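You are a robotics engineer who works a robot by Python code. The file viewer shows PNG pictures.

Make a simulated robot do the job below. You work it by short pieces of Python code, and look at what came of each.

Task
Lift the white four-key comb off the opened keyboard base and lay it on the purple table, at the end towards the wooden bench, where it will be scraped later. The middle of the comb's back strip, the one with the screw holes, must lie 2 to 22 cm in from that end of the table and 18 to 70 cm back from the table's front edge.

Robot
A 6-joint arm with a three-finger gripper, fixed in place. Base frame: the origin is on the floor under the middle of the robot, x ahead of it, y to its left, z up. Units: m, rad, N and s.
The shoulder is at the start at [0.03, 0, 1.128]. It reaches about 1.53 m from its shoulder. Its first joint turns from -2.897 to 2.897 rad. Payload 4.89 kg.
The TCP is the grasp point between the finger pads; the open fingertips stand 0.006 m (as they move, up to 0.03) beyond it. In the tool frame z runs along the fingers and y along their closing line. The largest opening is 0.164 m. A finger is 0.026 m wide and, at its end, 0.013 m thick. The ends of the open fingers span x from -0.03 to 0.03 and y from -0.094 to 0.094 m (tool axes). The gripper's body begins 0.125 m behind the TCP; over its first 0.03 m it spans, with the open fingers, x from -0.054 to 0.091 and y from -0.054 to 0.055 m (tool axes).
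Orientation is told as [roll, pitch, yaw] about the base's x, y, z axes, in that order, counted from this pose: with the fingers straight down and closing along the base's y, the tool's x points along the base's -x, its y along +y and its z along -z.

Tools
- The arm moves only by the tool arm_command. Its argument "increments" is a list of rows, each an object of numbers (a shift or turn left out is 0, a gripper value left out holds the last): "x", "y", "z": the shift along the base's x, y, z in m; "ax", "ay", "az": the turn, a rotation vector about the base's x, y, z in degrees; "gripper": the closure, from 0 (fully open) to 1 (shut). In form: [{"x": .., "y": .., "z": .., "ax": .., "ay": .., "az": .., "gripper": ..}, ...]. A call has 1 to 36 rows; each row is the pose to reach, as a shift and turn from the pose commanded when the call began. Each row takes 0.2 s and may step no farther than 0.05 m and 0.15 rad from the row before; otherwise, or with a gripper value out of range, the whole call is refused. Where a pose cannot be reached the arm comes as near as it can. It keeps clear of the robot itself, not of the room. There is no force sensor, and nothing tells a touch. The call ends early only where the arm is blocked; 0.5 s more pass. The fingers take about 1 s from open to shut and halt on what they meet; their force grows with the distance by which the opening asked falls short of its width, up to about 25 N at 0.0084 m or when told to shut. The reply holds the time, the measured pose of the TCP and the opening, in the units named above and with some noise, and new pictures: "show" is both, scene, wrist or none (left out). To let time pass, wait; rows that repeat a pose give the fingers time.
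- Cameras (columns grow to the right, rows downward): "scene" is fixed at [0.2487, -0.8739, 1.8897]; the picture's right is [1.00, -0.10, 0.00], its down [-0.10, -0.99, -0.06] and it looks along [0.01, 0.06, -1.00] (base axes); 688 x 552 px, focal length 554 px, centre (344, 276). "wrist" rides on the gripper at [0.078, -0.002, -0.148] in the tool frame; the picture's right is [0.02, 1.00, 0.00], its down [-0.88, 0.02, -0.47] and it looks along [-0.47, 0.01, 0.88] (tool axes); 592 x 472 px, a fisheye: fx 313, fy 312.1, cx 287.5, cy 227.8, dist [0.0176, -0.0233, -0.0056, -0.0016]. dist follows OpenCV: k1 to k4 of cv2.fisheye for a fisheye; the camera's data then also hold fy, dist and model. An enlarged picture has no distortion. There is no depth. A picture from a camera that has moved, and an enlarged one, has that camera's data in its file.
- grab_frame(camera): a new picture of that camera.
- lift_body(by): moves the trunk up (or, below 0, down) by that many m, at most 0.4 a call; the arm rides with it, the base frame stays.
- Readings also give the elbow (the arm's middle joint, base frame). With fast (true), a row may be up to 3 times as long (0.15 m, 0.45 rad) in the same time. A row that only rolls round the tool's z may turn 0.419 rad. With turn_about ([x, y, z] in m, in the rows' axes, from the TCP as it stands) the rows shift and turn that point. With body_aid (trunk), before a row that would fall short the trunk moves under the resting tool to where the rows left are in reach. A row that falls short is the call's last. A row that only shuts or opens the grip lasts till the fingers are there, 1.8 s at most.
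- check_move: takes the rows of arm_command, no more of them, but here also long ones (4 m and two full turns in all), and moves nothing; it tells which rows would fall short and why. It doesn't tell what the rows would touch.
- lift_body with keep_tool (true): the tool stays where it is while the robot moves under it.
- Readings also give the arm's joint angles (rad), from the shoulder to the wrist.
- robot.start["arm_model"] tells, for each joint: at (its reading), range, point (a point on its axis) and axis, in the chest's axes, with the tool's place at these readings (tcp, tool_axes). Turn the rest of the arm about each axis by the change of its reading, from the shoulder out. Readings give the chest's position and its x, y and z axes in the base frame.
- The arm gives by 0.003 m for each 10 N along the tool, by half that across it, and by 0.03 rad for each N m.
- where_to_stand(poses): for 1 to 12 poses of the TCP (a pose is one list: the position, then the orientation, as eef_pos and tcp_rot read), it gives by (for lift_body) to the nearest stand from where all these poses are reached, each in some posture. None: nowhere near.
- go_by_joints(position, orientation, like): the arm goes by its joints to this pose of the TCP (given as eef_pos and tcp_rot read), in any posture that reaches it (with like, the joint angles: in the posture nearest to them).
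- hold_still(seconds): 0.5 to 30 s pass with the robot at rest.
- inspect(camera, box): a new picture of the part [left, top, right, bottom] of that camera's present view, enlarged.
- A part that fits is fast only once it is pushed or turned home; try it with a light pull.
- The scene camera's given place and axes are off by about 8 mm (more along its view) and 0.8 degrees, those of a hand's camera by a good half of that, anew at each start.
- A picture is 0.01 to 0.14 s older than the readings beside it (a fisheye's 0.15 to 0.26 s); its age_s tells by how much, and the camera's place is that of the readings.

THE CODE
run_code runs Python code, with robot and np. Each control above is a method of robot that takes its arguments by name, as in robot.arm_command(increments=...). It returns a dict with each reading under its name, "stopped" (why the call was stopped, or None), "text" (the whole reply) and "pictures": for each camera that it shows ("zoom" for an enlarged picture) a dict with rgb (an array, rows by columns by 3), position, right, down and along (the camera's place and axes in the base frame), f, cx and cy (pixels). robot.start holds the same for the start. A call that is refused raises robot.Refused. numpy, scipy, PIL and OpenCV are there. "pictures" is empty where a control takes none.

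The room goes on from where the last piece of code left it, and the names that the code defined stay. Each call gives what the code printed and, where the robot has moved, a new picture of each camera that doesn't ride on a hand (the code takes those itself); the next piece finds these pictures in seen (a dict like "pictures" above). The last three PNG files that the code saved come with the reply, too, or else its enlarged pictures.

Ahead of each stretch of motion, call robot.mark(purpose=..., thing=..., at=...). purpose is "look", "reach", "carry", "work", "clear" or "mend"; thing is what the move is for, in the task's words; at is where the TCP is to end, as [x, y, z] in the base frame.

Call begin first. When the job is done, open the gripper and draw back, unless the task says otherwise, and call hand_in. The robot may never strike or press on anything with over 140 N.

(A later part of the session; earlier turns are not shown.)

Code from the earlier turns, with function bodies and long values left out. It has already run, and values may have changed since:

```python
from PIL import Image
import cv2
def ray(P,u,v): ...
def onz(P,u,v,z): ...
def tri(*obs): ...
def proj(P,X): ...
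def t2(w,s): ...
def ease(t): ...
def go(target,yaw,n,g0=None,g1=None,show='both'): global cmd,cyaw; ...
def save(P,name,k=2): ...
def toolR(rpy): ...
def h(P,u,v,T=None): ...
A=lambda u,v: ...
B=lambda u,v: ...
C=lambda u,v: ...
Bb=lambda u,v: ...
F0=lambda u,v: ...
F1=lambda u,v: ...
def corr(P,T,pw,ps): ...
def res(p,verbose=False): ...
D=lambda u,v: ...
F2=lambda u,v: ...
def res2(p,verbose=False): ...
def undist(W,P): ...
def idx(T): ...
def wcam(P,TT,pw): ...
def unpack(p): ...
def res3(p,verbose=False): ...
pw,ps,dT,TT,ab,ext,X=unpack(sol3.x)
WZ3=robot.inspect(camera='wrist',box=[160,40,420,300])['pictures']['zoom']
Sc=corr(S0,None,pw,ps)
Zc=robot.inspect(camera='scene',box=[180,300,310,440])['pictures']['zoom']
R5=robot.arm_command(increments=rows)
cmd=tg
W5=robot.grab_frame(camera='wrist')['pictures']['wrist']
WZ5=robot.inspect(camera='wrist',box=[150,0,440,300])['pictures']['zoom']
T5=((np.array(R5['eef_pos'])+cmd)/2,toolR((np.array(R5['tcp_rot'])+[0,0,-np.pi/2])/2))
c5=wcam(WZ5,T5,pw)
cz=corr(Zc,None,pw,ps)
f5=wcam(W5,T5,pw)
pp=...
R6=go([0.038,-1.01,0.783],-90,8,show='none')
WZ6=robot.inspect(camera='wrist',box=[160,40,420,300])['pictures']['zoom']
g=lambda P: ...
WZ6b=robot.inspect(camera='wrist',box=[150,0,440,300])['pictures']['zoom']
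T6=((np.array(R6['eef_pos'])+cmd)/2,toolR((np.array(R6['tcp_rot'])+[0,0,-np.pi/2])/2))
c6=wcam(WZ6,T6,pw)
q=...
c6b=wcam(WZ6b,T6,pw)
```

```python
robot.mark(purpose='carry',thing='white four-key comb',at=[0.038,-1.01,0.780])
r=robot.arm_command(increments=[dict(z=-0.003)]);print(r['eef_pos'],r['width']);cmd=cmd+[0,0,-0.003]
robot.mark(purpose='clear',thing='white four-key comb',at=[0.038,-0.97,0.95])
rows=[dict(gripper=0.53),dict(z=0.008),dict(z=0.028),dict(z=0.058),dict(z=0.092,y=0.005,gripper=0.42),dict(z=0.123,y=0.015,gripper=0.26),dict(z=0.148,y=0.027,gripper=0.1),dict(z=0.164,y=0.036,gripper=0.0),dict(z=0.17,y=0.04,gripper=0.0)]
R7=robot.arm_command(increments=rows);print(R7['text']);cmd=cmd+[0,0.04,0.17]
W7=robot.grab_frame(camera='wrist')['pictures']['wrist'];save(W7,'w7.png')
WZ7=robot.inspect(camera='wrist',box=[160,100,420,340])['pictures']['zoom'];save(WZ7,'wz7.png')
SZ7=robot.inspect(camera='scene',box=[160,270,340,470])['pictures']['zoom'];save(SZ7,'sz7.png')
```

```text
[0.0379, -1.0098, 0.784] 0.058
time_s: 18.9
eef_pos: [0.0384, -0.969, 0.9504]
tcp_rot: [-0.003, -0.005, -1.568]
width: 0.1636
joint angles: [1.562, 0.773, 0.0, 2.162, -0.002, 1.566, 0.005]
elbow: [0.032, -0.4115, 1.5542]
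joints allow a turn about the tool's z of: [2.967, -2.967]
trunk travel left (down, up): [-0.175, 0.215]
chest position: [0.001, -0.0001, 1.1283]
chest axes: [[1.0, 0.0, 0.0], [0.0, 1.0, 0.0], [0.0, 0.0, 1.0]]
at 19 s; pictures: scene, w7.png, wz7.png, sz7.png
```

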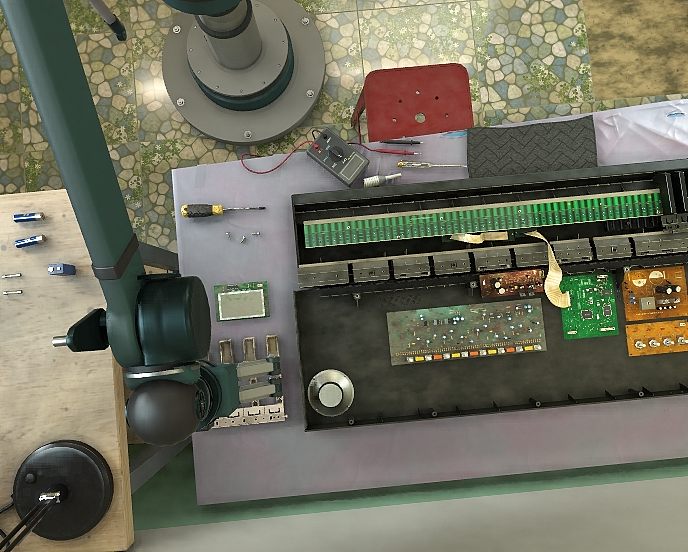

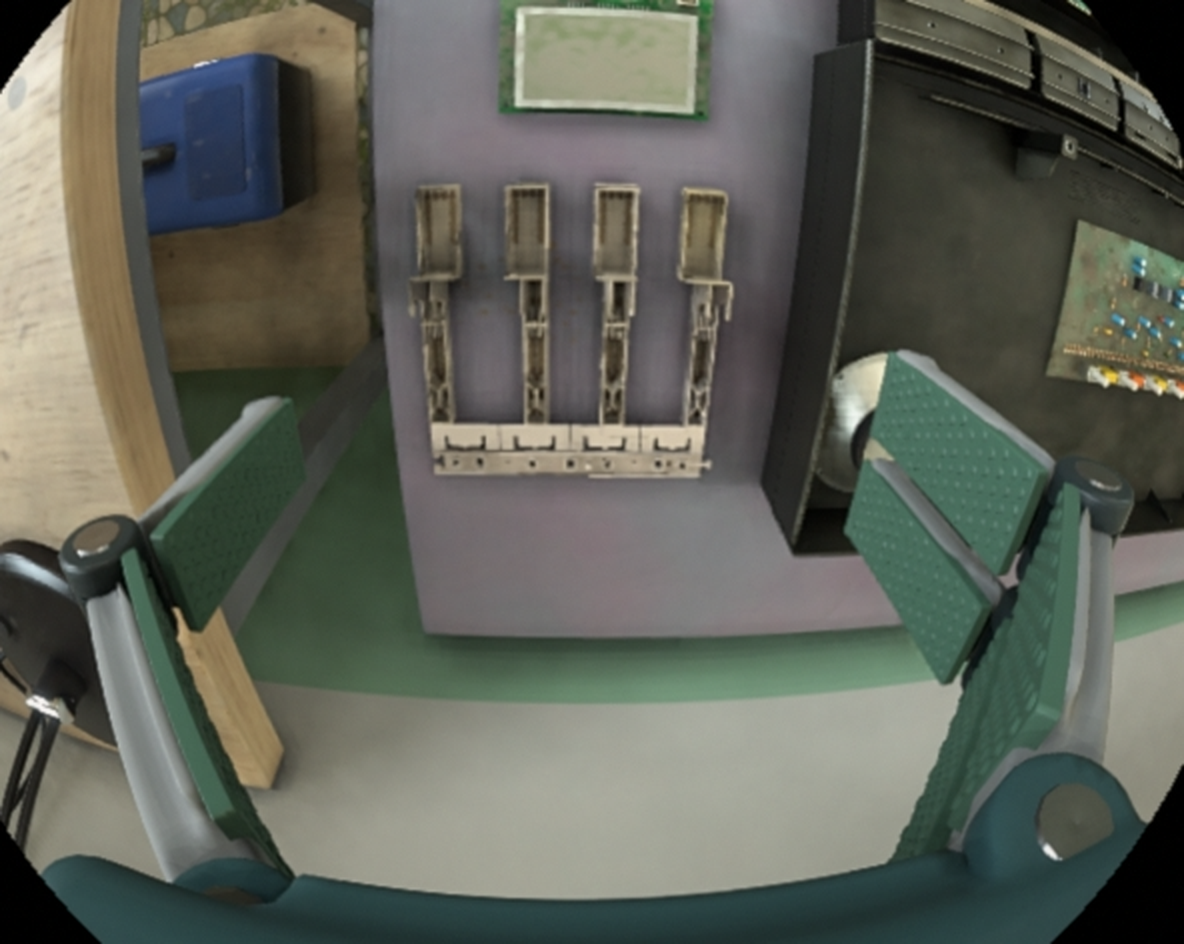

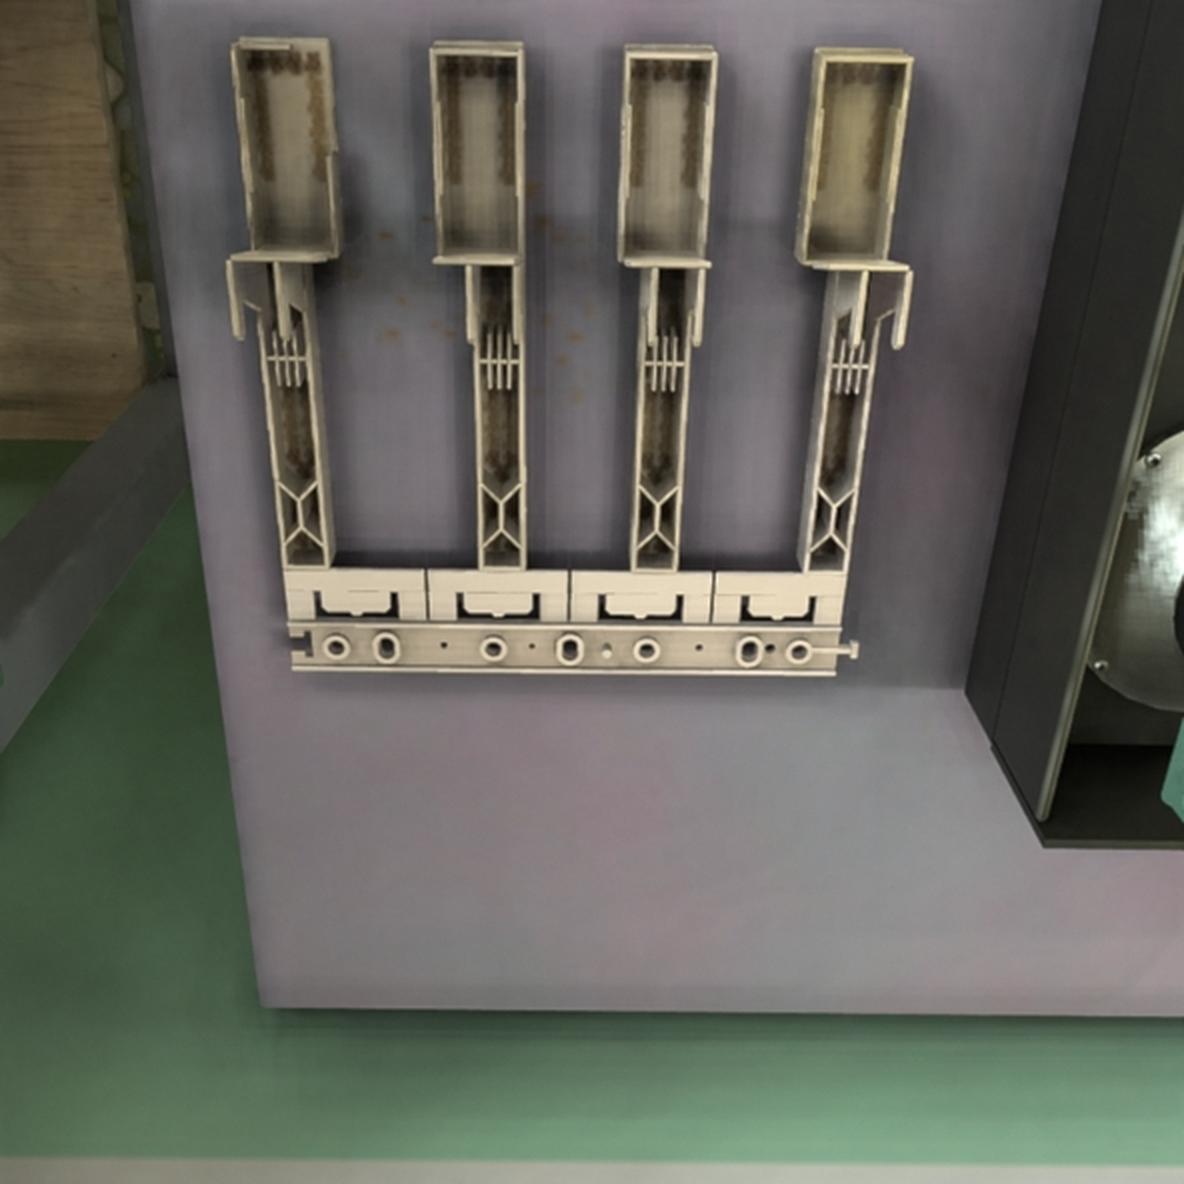

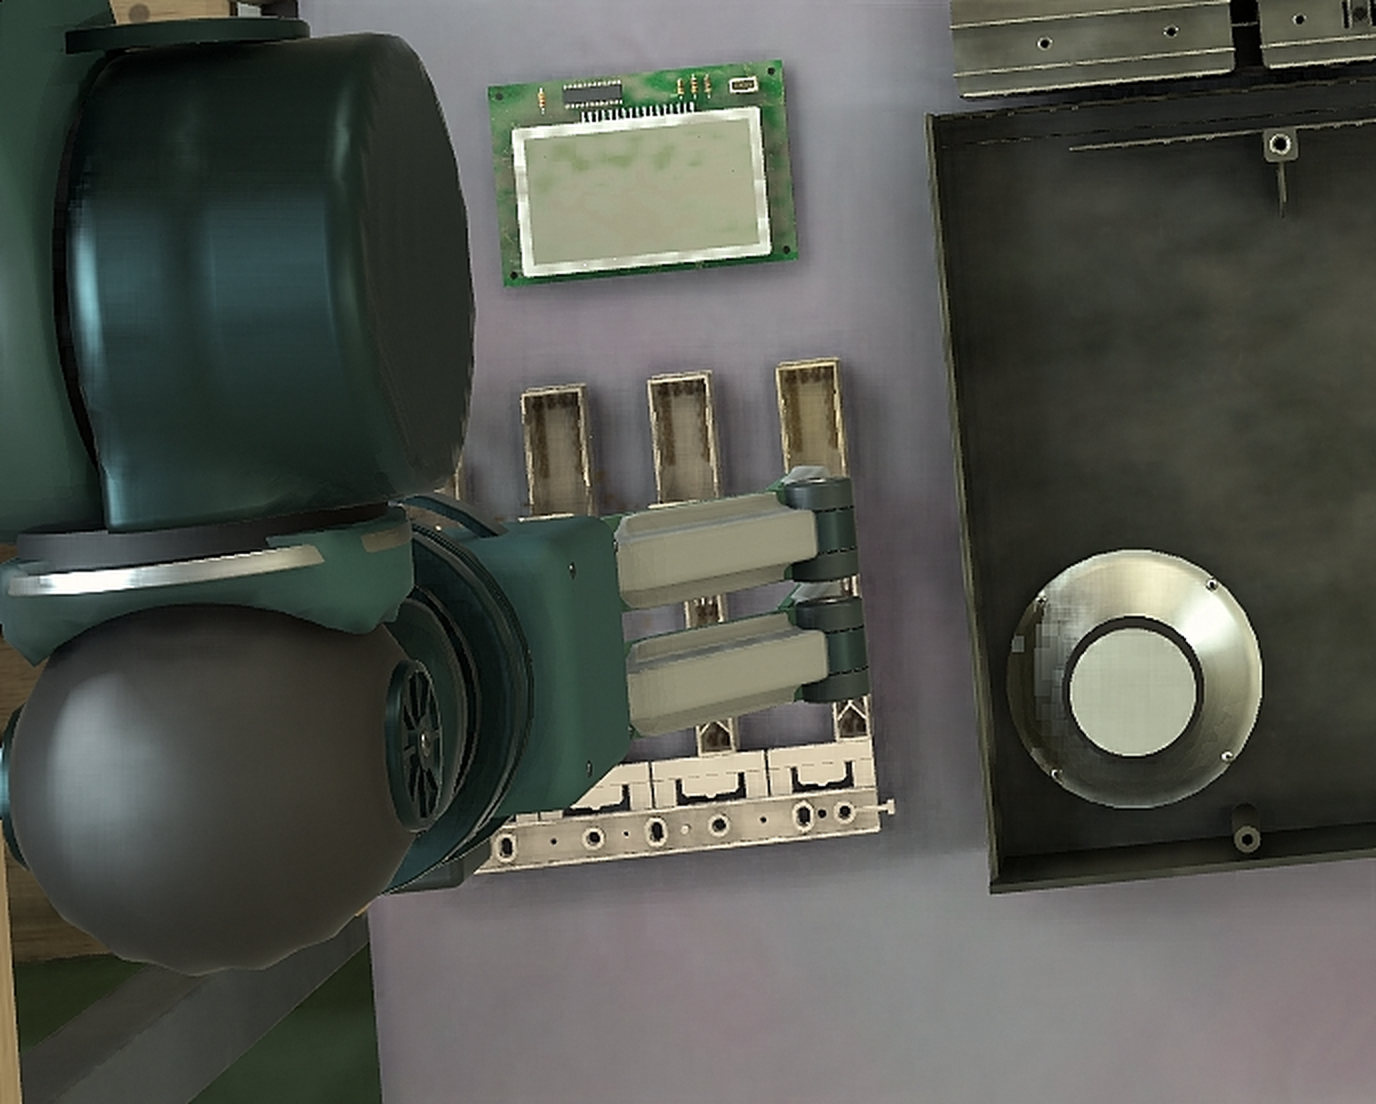

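```python
T7=(np.array(R7['eef_pos']),toolR(R7['tcp_rot']))
c7=wcam(WZ7,T7,pw);s7=corr(SZ7,None,pw,ps)
m=onz(c7,566/2,649/2,0.764);m2=onz(s7,654/2,831/2,0.764)
FL,BL,Fr=[onz(Sc,*uv,0.75) for uv in((172,169),(197,504),(350,147))]
print('strip middle',m,m2,'corners',FL,BL,Fr,'wrist back corner',onz(c7,262/2,1006/2,0.75))
print('in from end',m[0]-BL[0],'back from front',np.interp(m[0],[FL[0],Fr[0]],[FL[1],Fr[1]])-m[1])
```

```text
strip middle [ 0.0343 -1.0772  0.764 ] [ 0.0339 -1.0784  0.764 ] corners [-0.0744 -0.5474  0.75  ] [-0.0773 -1.2381  0.75  ] [ 0.3021 -0.5356  0.75  ] wrist back corner [-0.0752 -1.238   0.75  ]
in from end 0.11161991706490301 back from front 0.5331777522896183
at 19 s; pictures: none, as the robot has not moved
```

Request:
hand_in()

```text
Handed in.
```

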